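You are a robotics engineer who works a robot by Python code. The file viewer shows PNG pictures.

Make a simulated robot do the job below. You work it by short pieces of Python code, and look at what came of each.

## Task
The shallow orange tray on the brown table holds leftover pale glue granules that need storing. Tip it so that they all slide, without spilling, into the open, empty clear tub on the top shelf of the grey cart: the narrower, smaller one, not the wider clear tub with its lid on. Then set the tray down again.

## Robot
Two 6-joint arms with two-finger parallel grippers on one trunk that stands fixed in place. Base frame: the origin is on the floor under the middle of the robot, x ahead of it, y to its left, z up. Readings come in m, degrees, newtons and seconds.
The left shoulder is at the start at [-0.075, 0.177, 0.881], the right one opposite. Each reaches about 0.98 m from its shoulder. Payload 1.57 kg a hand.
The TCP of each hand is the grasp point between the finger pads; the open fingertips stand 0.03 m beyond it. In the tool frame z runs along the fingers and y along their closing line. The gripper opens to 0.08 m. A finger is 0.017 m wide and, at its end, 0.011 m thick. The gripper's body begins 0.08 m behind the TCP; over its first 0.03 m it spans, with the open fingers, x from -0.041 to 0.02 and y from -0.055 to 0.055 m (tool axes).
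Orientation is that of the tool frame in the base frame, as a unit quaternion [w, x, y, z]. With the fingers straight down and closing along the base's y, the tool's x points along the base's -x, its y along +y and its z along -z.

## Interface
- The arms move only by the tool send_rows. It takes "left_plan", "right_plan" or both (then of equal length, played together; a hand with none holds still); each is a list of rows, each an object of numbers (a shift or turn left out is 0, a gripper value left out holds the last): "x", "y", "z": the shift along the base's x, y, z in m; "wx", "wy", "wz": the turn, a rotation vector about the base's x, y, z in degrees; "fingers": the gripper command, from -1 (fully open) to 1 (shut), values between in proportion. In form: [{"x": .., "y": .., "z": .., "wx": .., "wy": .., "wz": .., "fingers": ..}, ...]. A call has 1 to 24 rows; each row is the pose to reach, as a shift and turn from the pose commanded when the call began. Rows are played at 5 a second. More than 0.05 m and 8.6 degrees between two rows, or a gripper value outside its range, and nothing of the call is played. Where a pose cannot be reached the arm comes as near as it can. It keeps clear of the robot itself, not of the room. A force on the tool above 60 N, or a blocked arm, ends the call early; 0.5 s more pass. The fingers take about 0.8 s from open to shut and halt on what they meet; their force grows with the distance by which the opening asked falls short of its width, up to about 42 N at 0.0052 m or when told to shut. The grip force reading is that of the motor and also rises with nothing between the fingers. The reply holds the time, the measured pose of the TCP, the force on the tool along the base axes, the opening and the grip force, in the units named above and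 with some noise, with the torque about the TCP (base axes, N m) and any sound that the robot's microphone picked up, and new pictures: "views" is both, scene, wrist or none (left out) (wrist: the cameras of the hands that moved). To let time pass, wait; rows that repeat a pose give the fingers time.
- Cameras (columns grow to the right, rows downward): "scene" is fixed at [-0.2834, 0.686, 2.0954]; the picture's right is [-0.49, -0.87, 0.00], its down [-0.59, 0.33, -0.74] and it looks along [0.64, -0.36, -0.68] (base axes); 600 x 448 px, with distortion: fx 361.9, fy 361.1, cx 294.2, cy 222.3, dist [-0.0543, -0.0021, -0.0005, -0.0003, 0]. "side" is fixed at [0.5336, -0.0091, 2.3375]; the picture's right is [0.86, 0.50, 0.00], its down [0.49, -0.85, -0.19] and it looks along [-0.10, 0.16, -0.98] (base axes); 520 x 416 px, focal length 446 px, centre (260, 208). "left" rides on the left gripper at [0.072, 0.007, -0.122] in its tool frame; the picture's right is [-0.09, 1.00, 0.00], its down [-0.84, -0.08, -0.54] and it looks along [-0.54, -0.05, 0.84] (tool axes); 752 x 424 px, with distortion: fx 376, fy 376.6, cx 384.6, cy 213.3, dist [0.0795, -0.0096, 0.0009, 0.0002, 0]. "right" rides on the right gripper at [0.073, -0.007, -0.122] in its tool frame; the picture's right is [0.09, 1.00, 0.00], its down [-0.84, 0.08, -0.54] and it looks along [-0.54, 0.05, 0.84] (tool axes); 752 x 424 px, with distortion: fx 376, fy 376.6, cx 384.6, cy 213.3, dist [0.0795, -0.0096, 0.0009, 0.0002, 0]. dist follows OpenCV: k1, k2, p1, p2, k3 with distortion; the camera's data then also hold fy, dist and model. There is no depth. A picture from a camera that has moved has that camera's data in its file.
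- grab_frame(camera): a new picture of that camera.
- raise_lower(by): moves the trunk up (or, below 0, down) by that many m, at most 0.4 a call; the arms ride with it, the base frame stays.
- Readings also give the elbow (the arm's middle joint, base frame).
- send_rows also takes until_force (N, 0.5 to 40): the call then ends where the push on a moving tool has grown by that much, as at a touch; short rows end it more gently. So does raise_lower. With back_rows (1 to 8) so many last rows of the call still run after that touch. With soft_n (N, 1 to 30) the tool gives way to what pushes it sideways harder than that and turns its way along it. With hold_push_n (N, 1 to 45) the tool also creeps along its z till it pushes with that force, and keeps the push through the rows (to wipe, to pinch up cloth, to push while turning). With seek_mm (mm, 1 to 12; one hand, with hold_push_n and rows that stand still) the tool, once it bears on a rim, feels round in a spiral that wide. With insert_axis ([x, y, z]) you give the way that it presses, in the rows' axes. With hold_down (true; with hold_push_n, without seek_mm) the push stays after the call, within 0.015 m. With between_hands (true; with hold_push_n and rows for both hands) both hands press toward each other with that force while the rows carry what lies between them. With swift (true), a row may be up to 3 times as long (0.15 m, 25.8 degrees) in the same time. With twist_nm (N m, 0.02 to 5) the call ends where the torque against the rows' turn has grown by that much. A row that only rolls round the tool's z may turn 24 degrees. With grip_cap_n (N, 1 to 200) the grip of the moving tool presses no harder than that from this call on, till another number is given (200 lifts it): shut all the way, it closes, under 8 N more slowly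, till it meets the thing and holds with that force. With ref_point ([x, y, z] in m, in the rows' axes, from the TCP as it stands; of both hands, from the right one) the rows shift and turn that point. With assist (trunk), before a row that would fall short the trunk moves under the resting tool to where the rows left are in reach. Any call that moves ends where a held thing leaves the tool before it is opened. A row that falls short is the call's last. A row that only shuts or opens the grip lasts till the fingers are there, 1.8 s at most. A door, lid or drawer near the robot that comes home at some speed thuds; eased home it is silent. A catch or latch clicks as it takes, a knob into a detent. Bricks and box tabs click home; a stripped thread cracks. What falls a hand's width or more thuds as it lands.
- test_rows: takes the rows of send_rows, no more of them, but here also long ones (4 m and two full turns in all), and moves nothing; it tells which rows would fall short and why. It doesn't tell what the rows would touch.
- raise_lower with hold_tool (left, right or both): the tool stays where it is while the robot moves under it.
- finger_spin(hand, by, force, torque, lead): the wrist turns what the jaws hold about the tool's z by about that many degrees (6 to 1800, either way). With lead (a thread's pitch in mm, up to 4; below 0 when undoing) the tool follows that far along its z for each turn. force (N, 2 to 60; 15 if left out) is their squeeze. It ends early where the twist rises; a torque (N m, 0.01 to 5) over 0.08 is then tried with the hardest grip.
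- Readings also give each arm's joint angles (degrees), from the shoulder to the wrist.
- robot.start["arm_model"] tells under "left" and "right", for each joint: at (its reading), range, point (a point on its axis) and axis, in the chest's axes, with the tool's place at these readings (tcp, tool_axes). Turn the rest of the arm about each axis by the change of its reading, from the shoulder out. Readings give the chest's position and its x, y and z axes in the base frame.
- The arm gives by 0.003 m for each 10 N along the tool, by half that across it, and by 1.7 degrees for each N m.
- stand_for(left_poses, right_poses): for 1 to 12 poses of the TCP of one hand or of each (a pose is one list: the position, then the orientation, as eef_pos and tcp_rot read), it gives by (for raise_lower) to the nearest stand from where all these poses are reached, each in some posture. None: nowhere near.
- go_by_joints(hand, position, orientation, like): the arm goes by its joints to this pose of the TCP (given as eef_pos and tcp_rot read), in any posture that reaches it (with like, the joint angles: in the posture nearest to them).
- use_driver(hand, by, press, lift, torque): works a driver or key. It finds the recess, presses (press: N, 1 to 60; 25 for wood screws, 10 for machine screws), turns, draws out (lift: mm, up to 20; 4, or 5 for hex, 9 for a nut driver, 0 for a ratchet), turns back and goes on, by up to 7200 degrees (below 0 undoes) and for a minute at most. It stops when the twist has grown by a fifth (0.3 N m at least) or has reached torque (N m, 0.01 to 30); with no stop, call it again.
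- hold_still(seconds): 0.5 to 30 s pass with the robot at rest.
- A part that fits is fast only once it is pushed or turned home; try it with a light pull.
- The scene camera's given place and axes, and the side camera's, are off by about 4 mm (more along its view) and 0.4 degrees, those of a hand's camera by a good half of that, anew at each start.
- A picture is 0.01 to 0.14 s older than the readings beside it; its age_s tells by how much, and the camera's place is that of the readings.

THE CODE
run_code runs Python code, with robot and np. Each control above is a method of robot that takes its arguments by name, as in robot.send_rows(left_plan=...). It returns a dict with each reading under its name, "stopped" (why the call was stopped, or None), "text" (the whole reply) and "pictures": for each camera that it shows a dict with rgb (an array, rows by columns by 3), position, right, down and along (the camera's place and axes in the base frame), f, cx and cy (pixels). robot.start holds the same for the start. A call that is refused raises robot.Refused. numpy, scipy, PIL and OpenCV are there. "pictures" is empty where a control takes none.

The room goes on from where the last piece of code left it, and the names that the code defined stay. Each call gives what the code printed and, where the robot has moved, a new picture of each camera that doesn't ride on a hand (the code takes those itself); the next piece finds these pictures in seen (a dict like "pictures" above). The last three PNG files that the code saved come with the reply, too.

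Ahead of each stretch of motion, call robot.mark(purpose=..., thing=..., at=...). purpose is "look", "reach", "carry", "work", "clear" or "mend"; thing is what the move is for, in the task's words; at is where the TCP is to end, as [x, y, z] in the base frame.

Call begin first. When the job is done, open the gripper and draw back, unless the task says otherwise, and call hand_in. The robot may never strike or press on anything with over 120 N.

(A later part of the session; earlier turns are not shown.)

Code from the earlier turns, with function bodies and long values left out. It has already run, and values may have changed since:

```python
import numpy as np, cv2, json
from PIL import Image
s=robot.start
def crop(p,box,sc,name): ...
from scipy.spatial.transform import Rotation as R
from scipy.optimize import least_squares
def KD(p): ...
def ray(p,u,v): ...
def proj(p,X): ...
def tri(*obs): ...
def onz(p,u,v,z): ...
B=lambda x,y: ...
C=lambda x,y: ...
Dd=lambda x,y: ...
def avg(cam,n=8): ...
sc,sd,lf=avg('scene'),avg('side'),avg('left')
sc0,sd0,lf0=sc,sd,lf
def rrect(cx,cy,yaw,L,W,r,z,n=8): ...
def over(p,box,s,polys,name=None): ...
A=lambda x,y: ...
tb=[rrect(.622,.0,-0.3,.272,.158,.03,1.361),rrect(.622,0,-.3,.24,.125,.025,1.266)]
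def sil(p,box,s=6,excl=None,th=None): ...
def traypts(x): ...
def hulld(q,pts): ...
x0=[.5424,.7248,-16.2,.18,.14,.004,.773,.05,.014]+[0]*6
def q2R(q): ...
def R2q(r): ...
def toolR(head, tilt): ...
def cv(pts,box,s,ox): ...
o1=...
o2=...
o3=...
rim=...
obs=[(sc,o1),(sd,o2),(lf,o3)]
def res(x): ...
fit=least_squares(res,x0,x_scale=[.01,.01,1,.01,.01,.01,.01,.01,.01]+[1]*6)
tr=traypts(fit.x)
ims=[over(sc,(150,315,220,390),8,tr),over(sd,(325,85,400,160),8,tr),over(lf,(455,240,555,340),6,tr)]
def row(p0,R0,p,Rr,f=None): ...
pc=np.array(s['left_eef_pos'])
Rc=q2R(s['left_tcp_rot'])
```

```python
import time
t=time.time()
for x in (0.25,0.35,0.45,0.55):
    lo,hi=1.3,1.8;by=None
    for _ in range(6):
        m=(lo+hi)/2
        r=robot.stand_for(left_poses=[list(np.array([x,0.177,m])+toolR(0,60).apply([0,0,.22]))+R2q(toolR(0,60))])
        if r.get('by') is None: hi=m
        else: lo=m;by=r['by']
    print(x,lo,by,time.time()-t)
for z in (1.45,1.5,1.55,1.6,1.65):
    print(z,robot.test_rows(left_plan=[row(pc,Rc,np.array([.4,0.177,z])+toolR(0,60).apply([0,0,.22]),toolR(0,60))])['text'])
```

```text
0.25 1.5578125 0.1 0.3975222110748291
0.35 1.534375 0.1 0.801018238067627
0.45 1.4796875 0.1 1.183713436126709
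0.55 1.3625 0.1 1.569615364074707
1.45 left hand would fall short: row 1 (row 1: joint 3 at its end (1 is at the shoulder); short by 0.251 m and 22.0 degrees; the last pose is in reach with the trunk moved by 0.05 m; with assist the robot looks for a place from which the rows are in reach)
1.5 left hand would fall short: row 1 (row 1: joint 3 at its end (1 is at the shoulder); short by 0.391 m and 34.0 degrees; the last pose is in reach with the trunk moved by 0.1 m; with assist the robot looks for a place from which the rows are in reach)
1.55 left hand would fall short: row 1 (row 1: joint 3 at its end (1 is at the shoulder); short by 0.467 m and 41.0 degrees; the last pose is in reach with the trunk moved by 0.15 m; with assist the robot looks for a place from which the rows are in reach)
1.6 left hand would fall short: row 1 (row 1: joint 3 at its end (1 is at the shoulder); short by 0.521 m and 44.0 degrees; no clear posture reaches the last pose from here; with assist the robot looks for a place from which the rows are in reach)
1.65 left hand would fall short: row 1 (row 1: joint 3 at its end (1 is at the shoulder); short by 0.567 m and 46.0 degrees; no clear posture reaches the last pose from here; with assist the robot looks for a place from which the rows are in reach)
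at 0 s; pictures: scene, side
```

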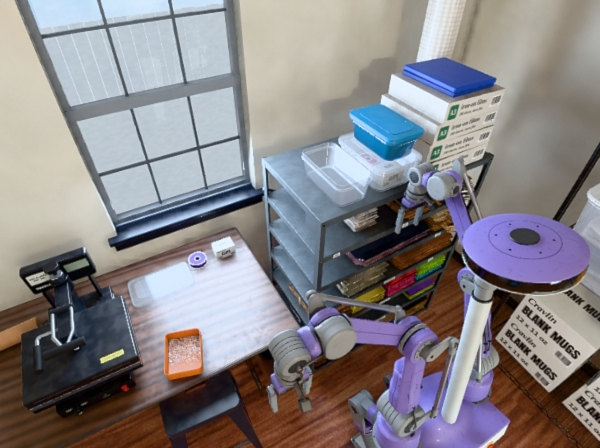

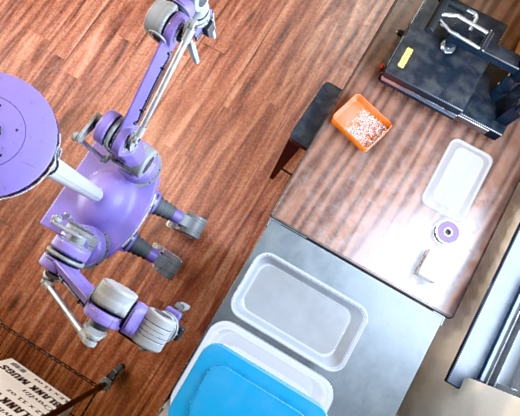

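```python
L1,L2=.3432,.3168
CH0=np.array(s['chest position']); CA=np.array(s['chest axes'])
R0m=np.array([[0,0,1],[0,1,0],[-1,0,0.]])
def ik(p,Rt,ch=CH0,ca=CA,prev=None):
    w=ca@(np.array(p)-Rt.apply([0,0,.22])-ch)-[.03,.1766,0]
    j1=np.arctan2(w[1],w[0]); r=np.hypot(w[0],w[1])-.1; D=np.hypot(r,w[2]); a=np.arctan2(r,w[2])
    Dc=min(D,L1+L2-1e-6)
    j2=a-np.arccos((L1**2+Dc**2-L2**2)/(2*L1*Dc)); j4=a+np.arccos((L2**2+Dc**2-L1**2)/(2*L2*Dc))
    M=R.from_euler('z',-j1).as_matrix()@ca@Rt.as_matrix()@R0m.T
    e=R.from_matrix(M).as_euler('XYX',degrees=True)
    wrap=lambda x:(x+180)%360-180
    sols=[np.array([*np.degrees([j1,j2,j4]),-e[0],e[1],-e[2]]),np.array([*np.degrees([j1,j2,j4]),wrap(180-e[0]),-e[1],wrap(180-e[2])])]
    j=sols[0] if prev is None else min(sols,key=lambda x:np.abs(x-prev).sum())
    return j,D
print(ik(pc,Rc))
def boxp(x,y,z,n=4): return np.array(np.meshgrid(np.linspace(*x,n),np.linspace(*y,n),np.linspace(*z,n))).reshape(3,-1).T
HP=np.vstack([np.c_[boxp((-.009,.009),(-.015,.015),(-.08,.03)),np.zeros(64)],np.c_[boxp((-.041,.02),(-.055,.055),(-.12,-.08)),np.zeros(64)],
  [[0,0,-.14,.05],[0,0,-.18,.05],[0,0,-.22,.07],[.078,.007,-.132,.037],[.04,0,-.15,.02]]])
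TP=np.vstack([rrect(0,0,0,.182,.142,.016,z,4) for z in (0,-.022,-.045)])
TP=np.vstack([TP]+[ (1-a)*TP[i*16:(i+1)*16]+a*np.roll(TP[i*16:(i+1)*16],1,0) for i in range(3) for a in np.linspace(.08,.92,11)]+[np.c_[boxp((-.08,.08),(-.06,.06),(0,0),9)[::9,:2],-.045*np.ones(81)]])
def sdbox(X,lo,hi):
    c=(np.array(lo)+hi)/2;h=(np.array(hi)-lo)/2;q=np.abs(X-c)-h
    return np.linalg.norm(np.maximum(q,0),axis=1)+np.minimum(q.max(1),0)
def sdtub(X):
    q=np.abs(X[:,:2]-[.622,.001])-[.131-.028,.073-.028]
    d=np.abs(np.linalg.norm(np.maximum(q,0),axis=1)+np.minimum(q.max(1),0)-.028)-.006
    return np.hypot(np.maximum(d,0),np.maximum(X[:,2]-1.366,0))+np.minimum(np.maximum(d,X[:,2]-1.366),0)
BOX={'cart':((.455,-.8,0),(.93,.165,1.268)),'lidded':((.475,-.35,1.2),(.765,-.086,1.375)),'blue':((.488,-.3,1.3),(.745,-.116,1.492)),'table':((.43,.24,.68),(1.17,1.8,.72)),'rarm':((.0,-.25,1.3),(.44,-.11,1.64))}
def sdf(X): return np.min([sdtub(X)]+[sdbox(X,*b) for b in BOX.values()],0)
def armpts(p,Rt,ch,ca=CA):
    j,_=ik(p,Rt,ch,ca); a=np.radians(j); e=np.array([np.cos(a[0]),np.sin(a[0]),0]);z=np.array([0,0,1.])
    S=np.array([.03,.1766,0]);E=S+L1*(np.sin(a[1])*e+np.cos(a[1])*z);F=E+L2*(np.sin(a[2])*e+np.cos(a[2])*z)
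    return np.array([E+(F-E)*t for t in np.linspace(0,1,6)]+[F+.05*e])@ca+ch
def clear(p,Rt,ch,G=None,ca=CA):
    h=(sdf(Rt.apply(HP[:,:3])+p)-HP[:,3]).min(); a=(sdf(armpts(p,Rt,ch,ca))-.055).min()
    t=np.nan
    if G is not None:
        gp,gR=G; t=sdf(Rt.apply(gR.inv().apply(TP-gp))+p).min()
    return np.array([h,a,t])
def pourpose(G,lipT,phi,th,psi,lip):
    RT=R.from_euler('z',psi,degrees=True)*R.from_euler('y',th,degrees=True)*R.from_euler('z',-phi,degrees=True)
    return np.array(lip)+RT.apply(G[0]-lipT),RT*G[1]
CH1=CH0+[0,0,.16]
def show(G,lipT,phi,sched,ch=CH1,ca=CA):
    prev=None
    for th,psi,lip in sched:
        p,Rt=pourpose(G,lipT,phi,th,psi,lip); j,D=ik(p,Rt,ch,ca,prev=prev);prev=j
        print(th,psi,'wrist',np.round(p-Rt.apply([0,0,.22]),3),np.round(j),round(D,3),np.round(clear(p,Rt,ch,G,ca),3))
ths=[0,20,40,60,75,90,105,120,135]; zs=[1.44,1.435,1.42,1.40,1.39,1.38,1.375,1.375,1.375]
for tilt,phi,psi in [(50,-30,-100),(50,-30,-120),(60,-30,-110),(60,-20,-100),(50,-40,-120)]:
    print('B',tilt,phi,psi)
    show((np.array([-.089,-.007,-.008]),toolR(90,tilt)),np.array([.086,-.066,0]),phi,[(t,psi,[.6,.015,z]) for t,z in zip(ths,zs)])
```

```text
(array([ 88.2374,  -2.4066,  53.2121,  11.1734,  89.773 , -88.2708]), np.float64(0.5839030103400451))
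B 50 -30 -100
0 -100 wrist [0.437 0.142 1.573] [ -5.  26.  26. -34.  36.  45.] 0.689 [0.094 0.187 0.029]
20 -100 wrist [0.428 0.091 1.593] [-13.  25.  25. -63.  45.  57.] 0.704 [0.113 0.161 0.037]
40 -100 wrist [0.418 0.035 1.584] [-21.  26.  26. -84.  56.  58.] 0.697 [0.075 0.114 0.03 ]
60 -100 wrist [ 0.409 -0.019  1.551] [ -28.   29.   29. -100.   67.   52.] 0.675 [0.021 0.062 0.018]
75 -100 wrist [ 0.402 -0.056  1.518] [ -32.   25.   38. -112.   72.   45.] 0.656 [-0.016  0.026  0.016]
90 -100 wrist [ 0.397 -0.085  1.477] [ -35.   19.   53. -123.   75.   37.] 0.631 [-0.045 -0.001  0.016]
105 -100 wrist [ 0.394 -0.105  1.434] [ -36.   16.   63. -134.   74.   29.] 0.606 [-0.065 -0.02   0.022]
120 -100 wrist [ 0.392 -0.115  1.392] [ -37.   15.   71. -145.   72.   22.] 0.582 [-0.075 -0.03   0.034]
135 -100 wrist [ 0.392 -0.114  1.349] [ -36.   14.   79. -157.   67.   17.] 0.555 [-0.074 -0.029  0.005]
B 50 -30 -120
0 -120 wrist [0.49  0.19  1.573] [ 2. 29. 29.  3. 29. -3.] 0.722 [0.103 0.172 0.029]
20 -120 wrist [0.465 0.145 1.593] [ -4.  27.  27. -39.  22.  24.] 0.722 [0.126 0.181 0.037]
40 -120 wrist [0.436 0.096 1.584] [-12.  26.  26. -82.  28.  52.] 0.701 [0.128 0.165 0.03 ]
60 -120 wrist [0.409 0.048 1.551] [ -19.   27.   27. -108.   39.   59.] 0.663 [0.088 0.12  0.021]
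75 -120 wrist [0.39  0.016 1.518] [ -24.   12.   46. -121.   47.   58.] 0.632 [0.056 0.092 0.019]
90 -120 wrist [ 0.375 -0.009  1.477] [ -28.    6.   57. -134.   52.   54.] 0.596 [0.031 0.069 0.019]
105 -120 wrist [ 0.365 -0.027  1.434] [ -30.    3.   66. -146.   56.   50.] 0.563 [0.013 0.053 0.026]
120 -120 wrist [ 0.36  -0.036  1.392] [ -31.    2.   75. -159.   57.   46.] 0.532 [0.004 0.045 0.032]
135 -120 wrist [ 0.361 -0.035  1.349] [ -30.    2.   82. -173.   58.   44.] 0.504 [-0.003  0.045 -0.   ]
B 60 -30 -110
0 -110 wrist [0.44  0.165 1.542] [ -2.  28.  28. -29.  22.  33.] 0.666 [0.086 0.177 0.029]
20 -110 wrist [0.426 0.127 1.56 ] [ -7.  26.  26. -71.  25.  58.] 0.673 [0.104 0.183 0.037]
40 -110 wrist [0.411 0.084 1.553] [-14.  26.  26. -98.  35.  66.] 0.662 [0.111 0.151 0.03 ]
60 -110 wrist [0.395 0.041 1.525] [ -20.   12.   44. -115.   45.   64.] 0.636 [0.081 0.114 0.019]
75 -110 wrist [0.385 0.012 1.499] [ -25.    9.   51. -126.   51.   58.] 0.614 [0.052 0.088 0.017]
90 -110 wrist [ 0.376 -0.012  1.466] [ -28.    6.   59. -137.   54.   52.] 0.589 [0.028 0.066 0.018]
105 -110 wrist [ 0.369 -0.03   1.431] [ -30.    4.   67. -148.   55.   45.] 0.564 [0.01  0.05  0.024]
120 -110 wrist [ 0.366 -0.039  1.398] [ -31.    3.   73. -160.   55.   40.] 0.542 [0.001 0.041 0.035]
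135 -110 wrist [ 0.365 -0.041  1.364] [ -31.    3.   80. -172.   53.   36.] 0.518 [-0.015  0.04  -0.   ]
B 60 -20 -100
0 -100 wrist [0.44  0.165 1.542] [ -2.  28.  28. -29.  22.  33.] 0.666 [0.086 0.177 0.029]
20 -100 wrist [0.433 0.123 1.572] [ -8.  26.  26. -66.  28.  52.] 0.686 [0.11  0.184 0.038]
40 -100 wrist [0.424 0.072 1.575] [-15.  26.  26. -89.  39.  55.] 0.688 [0.112 0.144 0.03 ]
60 -100 wrist [0.414 0.019 1.554] [ -23.   28.   28. -104.   49.   49.] 0.674 [0.059 0.095 0.019]
75 -100 wrist [ 0.408 -0.02   1.532] [ -28.   30.   30. -113.   56.   42.] 0.66 [0.02  0.058 0.016]
90 -100 wrist [ 0.402 -0.054  1.499] [ -31.   19.   47. -123.   59.   33.] 0.641 [-0.014  0.027  0.015]
105 -100 wrist [ 0.397 -0.081  1.464] [ -34.   16.   56. -132.   60.   24.] 0.62 [-0.041  0.002  0.022]
120 -100 wrist [ 0.394 -0.099  1.427] [ -36.   15.   64. -141.   59.   15.] 0.6 [-0.059 -0.015  0.033]
135 -100 wrist [ 0.392 -0.107  1.387] [ -36.   14.   72. -150.   55.    8.] 0.576 [-0.067 -0.023  0.002]
B 50 -40 -120
0 -120 wrist [0.462 0.168 1.573] [ -1.  27.  27. -17.  30.  22.] 0.704 [0.102 0.18  0.029]
20 -120 wrist [0.437 0.125 1.582] [ -7.  25.  26. -58.  29.  48.] 0.697 [0.112 0.187 0.036]
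40 -120 wrist [0.411 0.081 1.563] [-14.  25.  26. -90.  37.  65.] 0.67 [0.11 0.15 0.03]
60 -120 wrist [0.388 0.041 1.522] [ -21.   10.   45. -112.   48.   68.] 0.629 [0.081 0.113 0.02 ]
75 -120 wrist [0.374 0.016 1.486] [ -25.    5.   55. -126.   54.   67.] 0.597 [0.056 0.092 0.018]
90 -120 wrist [ 0.363 -0.002  1.444] [ -27.    1.   65. -139.   59.   64.] 0.562 [0.038 0.075 0.019]
105 -120 wrist [ 0.357 -0.013  1.402] [ -28.   -0.   73. -152.   61.   61.] 0.531 [0.027 0.066 0.025]
120 -120 wrist [ 0.356 -0.014  1.363] [ -28.   -1.   80. -166.   63.   58.] 0.504 [0.026 0.064 0.036]
135 -120 wrist [ 0.36  -0.007  1.326] [-26.  -0.  87. 180.  64.  57.] 0.48 [0.021 0.07  0.01 ]
at 0 s; pictures: none, as the robot has not moved
```

```python
ths=np.array([0,20,40,55,70,85,100,115,128,140.])
def plan(G,lipT,phi0,psi0,phirng,ch=CH1,ca=CA,verbose=True,x0=None):
    n=len(ths)
    def one(i,x):
        th=ths[i];phi,psi=x[0]*100,x[1]*100;lip=x[2:]
        p,Rt=pourpose(G,lipT,phi,th,psi,lip); j,D=ik(p,Rt,ch,ca); c=clear(p,Rt,ch,G,ca)
        pos=lambda v:max(v,0)
        d=np.array([np.cos(np.radians(psi)),np.sin(np.radians(psi))]); land=lip[:2]+d*.022
        w=np.clip((th-10)/45,0.02,1)
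        return np.array([pos(D-.64)*300,pos(abs(j[3])-152)*.3,pos(abs(j[5])-160)*.3,pos(22-j[4])*.15,pos(j[4]-105)*.3,pos(.028-c[0])*300,pos(.035-c[1])*300,pos(.018-c[2])*400,
           w*(land[0]-.62)*12,w*pos(.565-land[0])*100,w*land[1]*120,w*(lip[2]-1.365)*40,(phi-phi0)*.04,pos(phirng[0]-phi)*.5,pos(phi-phirng[1])*.5]),j
    def f(X):
        X=X.reshape(n,5); o=[one(i,X[i]) for i in range(n)]; J=np.array([a[1] for a in o])
        V=np.diff(X,axis=0)/np.diff(ths)[:,None]*15
        return np.concatenate([a[0] for a in o]+[(V*[3,2,8,8,8]).ravel(),(np.diff(V,axis=0)*[15,15,60,60,60]).ravel(),np.diff(J,axis=0).ravel()*.01])
    if x0 is None: x0=np.array([[phi0/100,psi0/100,.58,0,1.43-t/140*.05] for t in ths])
    r=least_squares(f,x0.ravel(),x_scale=np.tile([.1,.1,.01,.01,.01],n),max_nfev=25)
    X=r.x.reshape(n,5); print('cost',r.cost)
    for th,x in zip(ths,X):
        p,Rt=pourpose(G,lipT,x[0]*100,th,x[1]*100,x[2:]); j,D=ik(p,Rt,ch,ca)
        print(th,np.round(x[:2]*100),np.round(x[2:],3),'wr',np.round(p-Rt.apply([0,0,.22]),3),np.round(j),round(D,3),np.round(clear(p,Rt,ch,G,ca),3))
    return X
t=time.time()
GB=(np.array([-.089,-.007,-.009]),toolR(90,55)); XB=plan(GB,np.array([.086,-.066,0]),-35,-110,(-55,-22));print(time.time()-t)
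GA=(np.array([0.0,-.069,-.009]),toolR(0,60)); XA=plan(GA,np.array([-.086,.066,0]),125,90,(112,145));print(time.time()-t)
```

```text
cost 61.42978157037292
0.0 [ -45. -108.] [0.57  0.019 1.429] wr [0.383 0.12  1.546] [ -9.   9.  40. -50.  41.  63.] 0.637 [0.093 0.183 0.018]
20.0 [ -42. -114.] [0.577 0.017 1.417] wr [0.39  0.107 1.544] [-11.  11.  39. -72.  37.  65.] 0.64 [0.097 0.171 0.018]
40.0 [ -38. -120.] [0.586 0.016 1.407] wr [0.397 0.094 1.538] [-13.  12.  40. -97.  33.  69.] 0.64 [0.103 0.16  0.018]
55.0 [ -34. -123.] [0.59  0.015 1.398] wr [0.395 0.08  1.527] [ -15.   10.   44. -116.   32.   73.] 0.632 [0.107 0.148 0.018]
70.0 [ -31. -125.] [0.59  0.015 1.389] wr [0.385 0.061 1.51 ] [ -18.    7.   49. -132.   35.   73.] 0.615 [0.101 0.131 0.018]
85.0 [ -29. -125.] [0.587 0.016 1.38 ] wr [0.369 0.036 1.486] [ -22.    3.   56. -142.   41.   67.] 0.59 [0.076 0.11  0.018]
100.0 [ -27. -123.] [0.582 0.019 1.374] wr [0.352 0.008 1.454] [ -27.   -1.   63. -149.   47.   57.] 0.561 [0.048 0.085 0.02 ]
115.0 [ -26. -119.] [0.575 0.028 1.373] wr [ 0.34  -0.013  1.418] [ -30.   -2.   70. -156.   51.   46.] 0.532 [0.027 0.066 0.025]
128.0 [ -27. -115.] [0.569 0.045 1.377] wr [ 0.334 -0.017  1.384] [ -30.   -3.   77. -164.   54.   39.] 0.505 [0.023 0.063 0.025]
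140.0 [ -29. -111.] [0.564 0.065 1.384] wr [ 0.333 -0.003  1.355] [ -28.   -5.   82. -174.   55.   36.] 0.479 [0.018 0.075 0.018]
8.474900245666504
cost 156.2332791906348
0.0 [141. 128.] [0.636 0.136 1.34 ] wr [0.505 0.027 1.441] [-17.  31.  49. -16.  20.  14.] 0.651 [ 0.005  0.033 -0.005]
20.0 [146. 112.] [0.555 0.102 1.466] wr [0.38  0.08  1.558] [-16.  13.  35.  79.  22. -75.] 0.649 [0.034 0.148 0.012]
40.0 [140.  96.] [0.553 0.021 1.466] wr [0.377 0.062 1.547] [-18.  11.  39. 108.  34. -89.] 0.64 [0.027 0.133 0.018]
55.0 [132.  91.] [ 0.564 -0.005  1.441] wr [0.395 0.058 1.523] [-18.  11.  45. 121.  37. -87.] 0.632 [0.029 0.128 0.016]
70.0 [124.  88.] [ 0.572 -0.015  1.409] wr [0.413 0.067 1.495] [-16.  10.  51. 131.  38. -79.] 0.619 [0.029 0.13  0.017]
85.0 [117.  80.] [ 0.574 -0.02   1.389] wr [0.437 0.099 1.469] [-11.  11.  55. 132.  46. -60.] 0.612 [0.051 0.103 0.018]
100.0 [113.  77.] [ 0.571 -0.021  1.378] wr [0.451 0.122 1.443] [ -7.  11.  60. 137.  49. -46.] 0.601 [0.033 0.084 0.019]
115.0 [111.  87.] [ 0.568 -0.019  1.382] wr [0.43  0.118 1.42 ] [ -8.   6.  66. 157.  44. -52.] 0.571 [0.027 0.085 0.034]
128.0 [112. 111.] [ 0.57  -0.019  1.391] wr [0.386 0.054 1.398] [ -18.    0.   73. -156.   51.  -95.] 0.532 [0.032 0.098 0.049]
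140.0 [112. 132.] [ 0.573 -0.015  1.407] wr [ 0.376 -0.014  1.385] [ -27.    3.   75. -137.   75. -113.] 0.532 [0.024 0.064 0.06 ]
20.2263286113739
at 0 s; pictures: none, as the robot has not moved
```

```python
_ik=ik
def ik(p,Rt,ch=CH0,ca=CA,prev=None):
    j,D=_ik(p,Rt,ch,ca)
    wrap=lambda x:(x+180)%360-180
    return np.array([*j[:3],wrap(j[3]+180),-j[4],wrap(j[5]+180)]),D
Z180=R.from_euler('z',180,degrees=True)
lipT=np.array([.086,-.066,0])
TR=R.from_euler('z',-15.9,degrees=True);TC=np.array([.551,.73,.762])
for nm,G in [('below55',GB),('above60',(np.array([-.089,0,-.011]),toolR(90,60)*Z180)),('above65',(np.array([-.089,0.005,-.011]),toolR(90,65)*Z180))]:
    print(nm,'grasp',ik(TC+TR.apply(G[0]),TR*G[1]),ik(TC+TR.apply(G[0]),TR*G[1],CH1),clear(TC+TR.apply(G[0]),TR*G[1],CH0))
    X=plan(G,lipT,-35,-125,(-55,-22))
```

```text
below55 grasp (array([  39.5646,   45.3097,  118.2027,  142.6467,  -40.7807, -122.1749]), np.float64(0.5311432336393869)) (array([  37.8164,   64.9262,  131.7028,  141.0824,  -41.8605, -120.0922]), np.float64(0.5512653224261997)) [0.0084 0.1201    nan]
cost 333.02218343739435
0.0 [ -55. -136.] [ 0.536 -0.     1.429] wr [0.389 0.153 1.546] [  -4.   10.   39.  155.  -27. -150.] 0.639 [0.092 0.204 0.018]
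20.0 [ -44. -141.] [0.54  0.001 1.411] wr [0.409 0.164 1.536] [ -2.  13.  40. 169.  -9. 176.] 0.642 [0.097 0.189 0.017]
40.0 [ -36. -142.] [0.56  0.005 1.394] wr [0.418 0.149 1.528] [ -4.  14.  41.   9.  -4. -41.] 0.642 [0.102 0.173 0.017]
55.0 [ -29. -141.] [0.572 0.008 1.382] wr [0.419 0.129 1.527] [ -7.  14.  41.   3. -11. -50.] 0.642 [0.107 0.165 0.017]
70.0 [ -21. -141.] [0.579 0.012 1.374] wr [0.414 0.105 1.527] [-11.  14.  42.  -1. -16. -62.] 0.641 [0.111 0.161 0.019]
85.0 [ -19. -142.] [0.583 0.013 1.375] wr [0.395 0.081 1.512] [-15.   8.  48.  -1. -23. -77.] 0.619 [0.104 0.149 0.025]
100.0 [ -18. -141.] [0.585 0.013 1.378] wr [0.371 0.059 1.485] [-19.   1.  56.  -1. -31. -91.] 0.587 [0.089 0.13  0.024]
115.0 [ -18. -138.] [0.584 0.017 1.384] wr [0.351 0.037 1.452] [ -23.   -3.   63.   -1.  -38. -106.] 0.553 [0.062 0.111 0.021]
128.0 [ -19. -134.] [0.582 0.027 1.397] wr [0.34  0.023 1.425] [ -25.   -5.   69.   -3.  -44. -118.] 0.528 [0.038 0.099 0.017]
140.0 [ -20. -131.] [0.579 0.039 1.414] wr [0.337 0.024 1.403] [ -25.   -6.   73.   -9.  -48. -124.] 0.51 [0.027 0.1   0.016]
above60 grasp (array([ 39.1846,  46.8528, 120.5605, 135.4702, -38.5776,  63.5358]), np.float64(0.528348129123906)) (array([ 37.4508,  67.1597, 133.1216, 133.9738, -39.8097,  65.4664]), np.float64(0.5538287302362923)) [0.0082 0.1033    nan]
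cost 301.75131236993576
0.0 [ -55. -137.] [0.562 0.004 1.43 ] wr [0.415 0.161 1.529] [ -2.  13.  41. 154. -21.  29.] 0.64 [0.069 0.179 0.019]
20.0 [ -45. -139.] [0.564 0.008 1.415] wr [0.425 0.168 1.521] [ -1.  14.  42. 144.  -5.  21.] 0.64 [0.082 0.171 0.018]
40.0 [ -34. -136.] [0.568 0.008 1.398] wr [0.424 0.148 1.523] [ -4.  15.  42.  18.  -7. 129.] 0.641 [0.091 0.165 0.017]
55.0 [ -26. -135.] [0.572 0.008 1.383] wr [0.423 0.126 1.523] [ -7.  15.  42.   6. -13. 125.] 0.642 [0.096 0.159 0.017]
70.0 [ -20. -135.] [0.578 0.013 1.376] wr [0.417 0.103 1.524] [-11.  14.  42.   1. -17. 115.] 0.64 [0.098 0.157 0.018]
85.0 [ -18. -136.] [0.581 0.014 1.377] wr [0.398 0.079 1.512] [-15.   9.  48.  -0. -24. 101.] 0.622 [0.059 0.147 0.022]
100.0 [ -18. -137.] [0.582 0.015 1.379] wr [0.377 0.061 1.488] [-18.   3.  55.  -5. -31.  91.] 0.592 [0.033 0.132 0.03 ]
115.0 [ -18. -139.] [0.581 0.022 1.382] wr [0.359 0.059 1.455] [-19.  -3.  63. -14. -39.  87.] 0.556 [0.026 0.131 0.026]
128.0 [ -19. -138.] [0.58  0.032 1.389] wr [0.348 0.06  1.426] [-19.  -6.  68. -21. -45.  81.] 0.527 [0.025 0.131 0.02 ]
140.0 [ -20. -135.] [0.578 0.046 1.4  ] wr [0.342 0.058 1.403] [-19.  -7.  73. -24. -49.  72.] 0.506 [0.025 0.13  0.016]
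above65 grasp (array([ 38.7882,  48.3082, 122.7857, 127.6222, -36.8949,  69.9077]), np.float64(0.5256827621206288)) (array([ 37.0679,  69.2452, 134.4513, 126.2784, -38.2698,  71.6032]), np.float64(0.5561817045012516)) [0.0102 0.088     nan]
cost 308.514781454818
0.0 [ -46. -131.] [ 0.58 -0.    1.43] wr [0.436 0.162 1.512] [ -2.  15.  44. 153. -16.  29.] 0.64 [0.062 0.156 0.019]
20.0 [ -41. -137.] [0.57  0.002 1.413] wr [0.438 0.169 1.506] [  -1.   15.   46.  -39.   -0. -157.] 0.636 [0.074 0.154 0.018]
40.0 [ -29. -139.] [0.559 0.005 1.39 ] wr [0.444 0.166 1.512] [  -2.   18.   42.  -50.  -13. -166.] 0.645 [0.083 0.154 0.016]
55.0 [ -23. -132.] [0.569 0.008 1.383] wr [0.427 0.13  1.52 ] [ -7.  15.  42.  -8. -14. 138.] 0.641 [0.095 0.156 0.017]
70.0 [ -20. -131.] [0.577 0.013 1.382] wr [0.417 0.103 1.524] [-11.  14.  42.   0. -19. 114.] 0.64 [0.098 0.157 0.017]
85.0 [ -18. -131.] [0.581 0.014 1.383] wr [0.402 0.078 1.516] [-15.  10.  46.  -0. -25. 100.] 0.627 [0.058 0.146 0.023]
100.0 [ -18. -133.] [0.581 0.016 1.384] wr [0.382 0.059 1.495] [-18.   4.  53.  -6. -31.  90.] 0.602 [0.03  0.13  0.032]
115.0 [ -19. -135.] [0.58  0.024 1.384] wr [0.365 0.06  1.463] [-19.  -1.  61. -17. -38.  88.] 0.566 [0.026 0.131 0.03 ]
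128.0 [ -19. -135.] [0.578 0.034 1.389] wr [0.353 0.06  1.436] [-19.  -5.  66. -24. -43.  82.] 0.537 [0.024 0.131 0.022]
140.0 [ -20. -132.] [0.577 0.047 1.399] wr [0.346 0.058 1.414] [-19.  -6.  71. -27. -46.  72.] 0.517 [0.025 0.129 0.016]
at 0 s; pictures: none, as the robot has not moved
```

```python
def plan(G,lipT,phi0,psi0,phirng,ch=CH1,ca=CA,x0=None,Dmax=.638):
    n=len(ths)
    def one(i,x):
        th=ths[i];phi,psi=x[0]*100,x[1]*100;lip=x[2:]
        p,Rt=pourpose(G,lipT,phi,th,psi,lip); j,D=ik(p,Rt,ch,ca); c=clear(p,Rt,ch,G,ca)
        pos=lambda v:max(v,0)
        d=np.array([np.cos(np.radians(psi)),np.sin(np.radians(psi))]); land=lip[:2]+d*.018
        w=np.clip((th-10)/45,0.02,1)
        return np.array([pos(D-Dmax)*300,pos(abs(j[3])-148)*.3,pos(abs(j[5])-160)*.3,pos(27+j[4])*.15,pos(.032-c[0])*300,pos(.035-c[1])*300,pos(.018-c[2])*400,
           w*(land[0]-.62)*20,w*pos(.565-land[0])*100,w*land[1]*160,w*(lip[2]-1.365)*50,(phi-phi0)*.06,pos(phirng[0]-phi)*.5,pos(phi-phirng[1])*.5]),j
    def f(X):
        X=X.reshape(n,5); o=[one(i,X[i]) for i in range(n)]; J=np.array([a[1] for a in o])
        V=np.diff(X,axis=0)/np.diff(ths)[:,None]*15
        return np.concatenate([a[0] for a in o]+[(V*[3,2,8,8,8]).ravel(),(np.diff(V,axis=0)*[15,15,60,60,60]).ravel(),np.diff(J,axis=0).ravel()*.01])
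    if x0 is None: x0=np.array([[phi0/100,(psi0-t*.3)/100,.58,0,1.43-t/140*.05] for t in ths])
    r=least_squares(f,x0.ravel(),x_scale=np.tile([.1,.1,.01,.01,.01],n),max_nfev=25)
    X=r.x.reshape(n,5); print('cost',r.cost)
    for th,x in zip(ths,X):
        p,Rt=pourpose(G,lipT,x[0]*100,th,x[1]*100,x[2:]); j,D=ik(p,Rt,ch,ca)
        print(th,np.round(x[:2]*100),np.round(x[2:],3),'wr',np.round(p-Rt.apply([0,0,.22]),3),np.round(j),round(D,3),np.round(clear(p,Rt,ch,G,ca),3))
    return X
GU=(np.array([-.089,0,-.011]),toolR(90,60)*Z180)
XB=plan(GB,lipT,-38,-105,(-55,-28)); XU=plan(GU,lipT,-38,-105,(-55,-28))
for G,X in ((GB,XB),(GU,XU)):
    ps=[pourpose(G,lipT,x[0]*100,th,x[1]*100,x[2:]) for th,x in zip(ths,X)]
    for p,Rt in ps[::3]: print(robot.test_rows(left_plan=[row(pc,Rc,p,Rt)])['text'][-190:])
```

```text
cost 6.424628307284262
0.0 [ -43. -102.] [0.572 0.004 1.429] wr [0.379 0.092 1.546] [ -14.    9.   40.  125.  -47. -109.] 0.637 [0.085 0.159 0.018]
20.0 [ -42. -112.] [0.577 0.009 1.415] wr [0.388 0.092 1.542] [ -13.   11.   40.  106.  -41. -113.] 0.638 [0.09  0.159 0.018]
40.0 [ -39. -121.] [0.586 0.012 1.403] wr [0.397 0.093 1.532] [ -13.   11.   42.   82.  -32. -110.] 0.635 [0.097 0.159 0.018]
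55.0 [ -37. -128.] [0.592 0.012 1.394] wr [0.397 0.09  1.516] [-13.   8.  47.  57. -29. -99.] 0.623 [0.1   0.156 0.017]
70.0 [ -36. -132.] [0.596 0.012 1.383] wr [0.389 0.082 1.488] [-15.   4.  54.  35. -33. -90.] 0.597 [0.088 0.144 0.018]
85.0 [ -37. -134.] [0.598 0.013 1.374] wr [0.375 0.073 1.451] [-16.  -1.  63.  19. -40. -87.] 0.562 [0.071 0.132 0.018]
100.0 [ -38. -134.] [0.597 0.013 1.369] wr [0.363 0.063 1.41 ] [-18.  -4.  71.   8. -49. -89.] 0.524 [0.058 0.124 0.023]
115.0 [ -41. -132.] [0.594 0.013 1.368] wr [0.355 0.056 1.367] [-19.  -5.  79.  -2. -57. -93.] 0.489 [0.041 0.123 0.031]
128.0 [ -43. -129.] [0.59  0.015 1.368] wr [0.354 0.055 1.33 ] [-19.  -5.  86. -11. -64. -97.] 0.463 [0.033 0.109 0.024]
140.0 [ -46. -126.] [0.585 0.018 1.368] wr [0.356 0.061 1.299] [ -17.   -4.   91.  -20.  -70. -101.] 0.444 [0.031 0.097 0.017]
cost 5.8346773352050025
0.0 [ -39. -108.] [0.58  0.007 1.429] wr [0.402 0.127 1.528] [ -8.  10.  43. 128. -32.  60.] 0.632 [0.064 0.175 0.018]
20.0 [ -38. -115.] [0.586 0.011 1.414] wr [0.409 0.119 1.528] [ -9.  12.  42. 103. -28.  66.] 0.638 [0.08  0.169 0.018]
40.0 [ -37. -122.] [0.594 0.011 1.403] wr [0.413 0.107 1.521] [-10.  12.  44.  72. -26.  78.] 0.635 [0.09  0.158 0.018]
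55.0 [ -36. -127.] [0.598 0.012 1.394] wr [0.411 0.1   1.508] [-11.  10.  48.  45. -27.  91.] 0.624 [0.09  0.147 0.017]
70.0 [ -35. -131.] [0.602 0.011 1.382] wr [0.403 0.092 1.482] [-13.   6.  55.  24. -32.  99.] 0.601 [0.077 0.133 0.017]
85.0 [ -36. -133.] [0.603 0.012 1.373] wr [0.391 0.083 1.45 ] [-14.   2.  62.  10. -39. 100.] 0.569 [0.06  0.12  0.018]
100.0 [ -37. -133.] [0.602 0.013 1.368] wr [0.378 0.075 1.414] [-15.  -2.  70.  -0. -48.  97.] 0.535 [0.049 0.113 0.023]
115.0 [ -40. -132.] [0.599 0.013 1.367] wr [0.369 0.069 1.375] [-16.  -4.  77.  -9. -57.  92.] 0.503 [0.042 0.113 0.03 ]
128.0 [ -42. -130.] [0.593 0.014 1.368] wr [0.364 0.068 1.343] [-16.  -4.  83. -17. -63.  88.] 0.477 [0.033 0.107 0.023]
140.0 [ -45. -127.] [0.586 0.019 1.37 ] wr [0.363 0.075 1.317] [-15.  -4.  88. -26. -69.  84.] 0.458 [0.032 0.096 0.017]
(1 is at the shoulder); short by 0.413 m and 40.0 degrees; the last pose is in reach with the trunk moved by 0.15 m; with assist the robot looks for a place from which the rows are in reach)
(1 is at the shoulder); short by 0.551 m and 69.0 degrees; the last pose is in reach with the trunk moved by 0.15 m; with assist the robot looks for a place from which the rows are in reach)
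m would meet the robot's body; short by 0.603 m and 110.0 degrees; another posture of the arm reaches the last pose; with assist the robot looks for a place from which the rows are in reach)
rm would meet the robot's body; short by 0.65 m and 157.0 degrees; another posture of the arm reaches the last pose; with assist the robot looks for a place from which the rows are in reach)
1 is at the shoulder); short by 0.433 m and 105.0 degrees; the last pose is in reach with the trunk moved by 0.15 m; with assist the robot looks for a place from which the rows are in reach)
1 is at the shoulder); short by 0.549 m and 110.0 degrees; the last pose is in reach with the trunk moved by 0.15 m; with assist the robot looks for a place from which the rows are in reach)
 (1 is at the shoulder); short by 0.049 m and 9.0 degrees; the last pose is in reach with the trunk moved by 0.05 m; with assist the robot looks for a place from which the rows are in reach)
ts end (1 is at the shoulder); short by 0.535 m and 102.0 degrees; another posture of the arm reaches the last pose; with assist the robot looks for a place from which the rows are in reach)
at 0 s; pictures: scene, side
```

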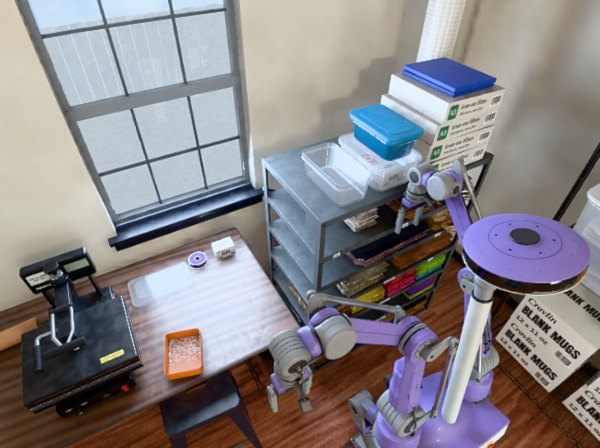

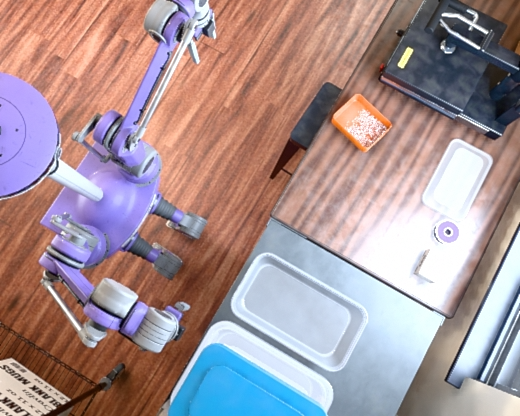

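```python
def fk(j,ch=CH0,ca=CA):
    a=np.radians(j); e=np.array([np.cos(a[0]),np.sin(a[0]),0]);z=np.array([0,0,1.])
    W=np.array([.03,.1766,0])+L1*(np.sin(a[1])*e+np.cos(a[1])*z)+L2*(np.sin(a[2])*e+np.cos(a[2])*z)+.1*e
    Rt=R.from_matrix(ca.T@R.from_euler('z',a[0]).as_matrix()@R.from_euler('XYX',[-a[3],a[4],-a[5]]).as_matrix()@R0m)
    return W@ca+ch+Rt.apply([0,0,.22]),Rt
Rg=TR*GU[1]; pg=TC+TR.apply(GU[0]); ppre=pg+TR.apply([0,-.02,.085])
j0=np.array([88.3,-2.2,53.1,11.1,89.6,-88.4]); j1,_=ik(ppre,Rg); print(ppre,j1)
for t in np.linspace(0,1,11):
    p,Rt=fk(j0+(j1-j0)*t); d=(ppre-pc)/np.linalg.norm(ppre-pc)
    print(p,Rt.apply([0,0,1]),round(np.linalg.norm(np.cross(p-pc,d)),3),clear(p,Rt,CH0)[:2])
E=lambda x,y:(sc,x/4-.5,200+y/4-.5); F=lambda x,y:(sd,260+x/3-.5,y/3-.5)
print('press',tri(E(570,660),F(356,238)),tri(E(553,622),F(372,218)),tri(E(338,562),F(508,90)))
```

```text
[0.4599 0.7351 0.836 ] [ 39.078   35.9821 112.604  135.3752 -38.6524  63.6575]
[0.038  0.5177 1.1835] [-0.0012  0.0013 -1.    ] 0.002 [0.4795 0.2311]
[0.1172 0.5964 1.16  ] [ 0.2316  0.1824 -0.9556] 0.057 [0.4805 0.253 ]
[0.1991 0.66   1.1499] [ 0.4523  0.3247 -0.8307] 0.11 [0.454 0.275]
[0.274  0.7095 1.1482] [ 0.6219  0.4369 -0.6499] 0.161 [0.4248 0.2966]
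[0.3353 0.7475 1.1475] [ 0.7164  0.5334 -0.4496] 0.202 [0.4088 0.317 ]
[0.3806 0.7761 1.1395] [ 0.7307  0.6267 -0.2708] 0.227 [0.3863 0.3359]
[0.411  0.7961 1.1166] [ 0.6763  0.7211 -0.1505] 0.231 [0.3589 0.3527]
[0.4303 0.8061 1.074 ] [ 0.5763  0.8092 -0.1143] 0.21 [0.3068 0.3355]
[0.4429 0.8023 1.0103] [ 0.457   0.8729 -0.1707] 0.165 [0.2378 0.3001]
[0.4522 0.78   0.9287] [ 0.3401  0.8883 -0.3087] 0.094 [0.1776 0.2419]
[0.4599 0.7351 0.836 ] [ 0.2373  0.8329 -0.5   ] 0.0 [0.0932 0.1862]
press (array([0.5189, 0.8707, 0.8334]), [array([-0.1, -0. ]), array([-0.1,  0.1])]) (array([0.524 , 0.8671, 0.8938]), [array([-0.1, -0. ]), array([-0.1,  0.1])]) (array([0.5829, 0.9981, 1.0178]), [array([-0.8, -0.3]), array([-0.7,  0.5])])
at 0 s; pictures: none, as the robot has not moved
```

```python
robot.mark(purpose='reach',thing='shallow orange tray',at=[float(v) for v in pg])
try:
    r=robot.go_by_joints(hand='left',position=[float(v) for v in ppre],orientation=[float(v) for v in R2q(Rg)],like=[float(v) for v in (j1[0],j1[1],0,*j1[2:])])
    print(r['text'])
    l1=avg('left',4); Image.fromarray(l1['rgb']).resize((1504,848),Image.BICUBIC).save('a.png')
except robot.Refused as e: print('refused',e)
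```

```text
time_s: 4.3
left_eef_pos: [0.4597, 0.7352, 0.8352]
left_tcp_rot: [-0.299, 0.691, 0.521, 0.402]
left_force: [0.8, -0.3, 0.6]
left_wrist_torque: [-0.02, 0.0, 0.0]
left_opening: 0.0801
left_grasp_force: 0.1
left_joint angles: [39.2, 35.9, 0.0, 112.6, 135.3, -38.3, 63.9]
left_elbow: [0.1313, 0.3045, 1.1228]
right_eef_pos: [0.3818, -0.1768, 1.1819]
right_tcp_rot: [0.0, 0.001, 1.0, 0.0]
right_force: [-0.1, 0.5, 0.0]
right_wrist_torque: [0.01, 0.04, 0.03]
right_opening: 0.08
right_grasp_force: 0.0
right_joint angles: [0.0, 11.1, 0.0, 34.4, 0.0, 78.8, 0.0]
right_elbow: [0.0551, -0.1755, 1.2001]
trunk travel left (down, up): [-0.162, 0.165]
chest position: [-0.1043, 0.0009, 0.8882]
chest axes: [[0.981, 0.0, -0.1938], [0.0, 1.0, -0.0001], [0.1938, 0.0001, 0.981]]
at 4 s; pictures: scene, side, a.png
```

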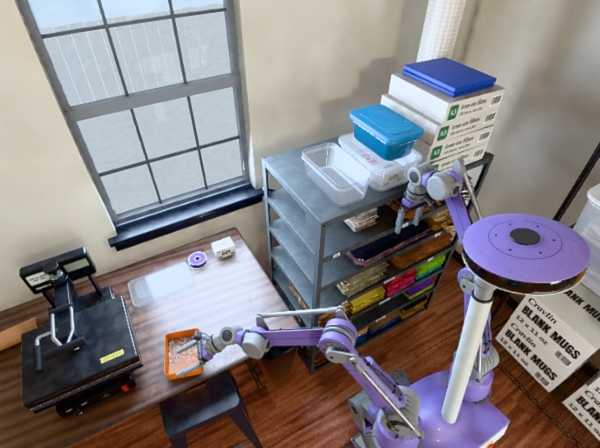

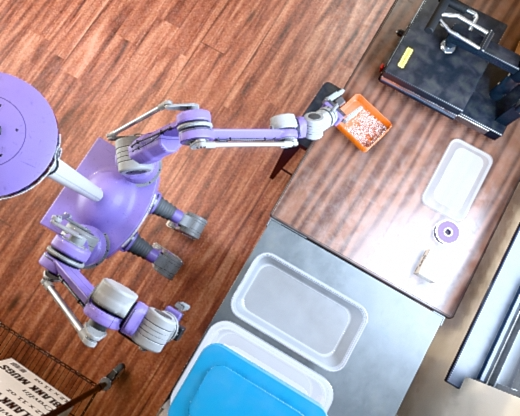

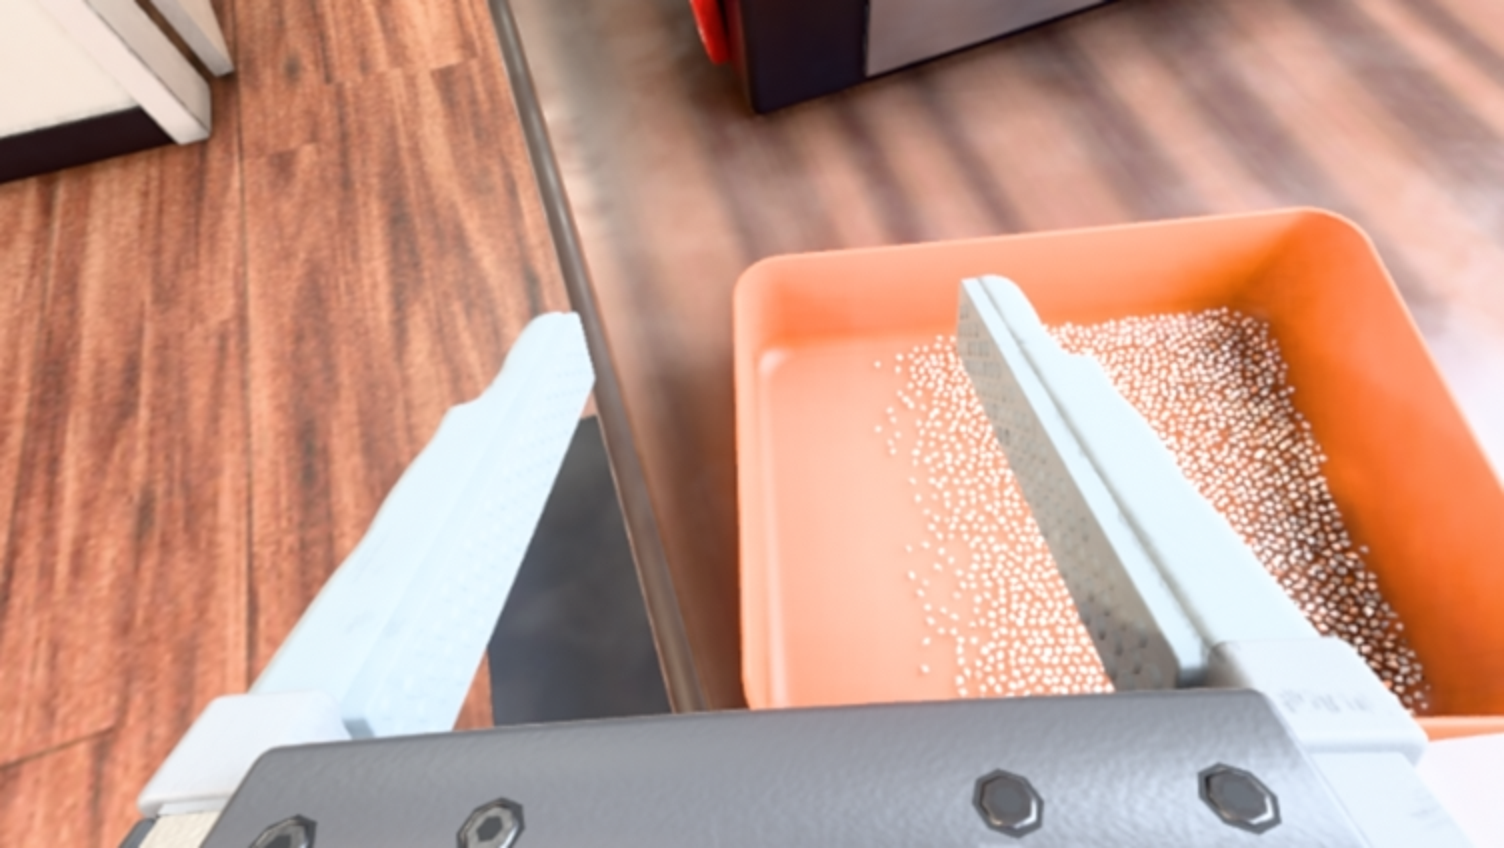

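```python
o4=np.array([(734,330),(737,480),(742,650),(747,700),(744,270),(800,253),(1000,235),(1150,220),(1280,208),(1345,217),(1400,297),(1450,388),(1495,470),(1445,740),(1495,735)])/2-.5
obs=[(sc0,o1),(sd0,o2),(lf0,o3),(l1,o4)]
def adj(p,e):
    q=dict(p); M=np.array([p['right'],p['down'],p['along']]); q['position']=p['position']+e[:3]@M
    M2=R.from_rotvec(e[3:],degrees=True).as_matrix()@M; q['right'],q['down'],q['along']=M2; return q
pm=np.array(r['left_eef_pos']);Rm=q2R(r['left_tcp_rot'])
tips=Rm.apply([[.0085,-.04,.03],[.0085,.04,.03],[-.0085,-.04,.03],[-.0085,.04,.03]])+pm
print((proj(l1,tips)+.5)*2)
def res(x):
    T=traypts(x);X=np.vstack(T); out=[]
    for i,(p,q) in enumerate(obs):
        k=min(i,2);p=adj(p,x[9+6*k:15+6*k])
        out+=[hulld(proj(p,X),q)/(.6 if i<3 else .8)]
        if i<3: out+=[hulld(proj(p,T[0]),rim[i])/.8]
    for k in range(3): out+=[x[9+6*k:15+6*k]/np.array([.003,.003,.005,.3,.3,.3])/(1 if k<2 else .55)]
    return np.concatenate(out)
fit=least_squares(res,list(fit.x[:9])+[0]*18,x_scale=[.01,.01,1,.01,.01,.01,.01,.01,.01]+[.003,.003,.003,.3,.3,.3]*3); print(fit.x,np.std(fit.fun))
print(np.sqrt(np.diag(np.linalg.inv(fit.jac.T@fit.jac)))[:9])
over(adj(l1,fit.x[21:]),(0,0,752,424),2,traypts(fit.x),'a.png')
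crop(seen['side'],(270,70,400,170),8,'b.png');crop(seen['scene'],(150,290,290,390),8,'c.png')
```

```text
[[584.9782 316.7384]
 [956.9544 284.6326]
 [602.0063 384.8593]
 [953.5433 356.339 ]]
[  0.5375   0.729  -16.1947   0.1796   0.1401  -0.0008   0.7754   0.0428
   0.0146  -0.0001   0.0004  -0.0016   0.1111   0.0798   0.0492   0.0004
  -0.0007   0.006   -0.104    0.0515   0.0564  -0.0001   0.      -0.0015
   0.199    0.042   -0.0091] 0.670350935206563
[0.0014 0.0013 0.2461 0.001  0.0009 0.0007 0.0024 0.002  0.0009]
at 4 s; pictures: a.png, b.png, c.png
```

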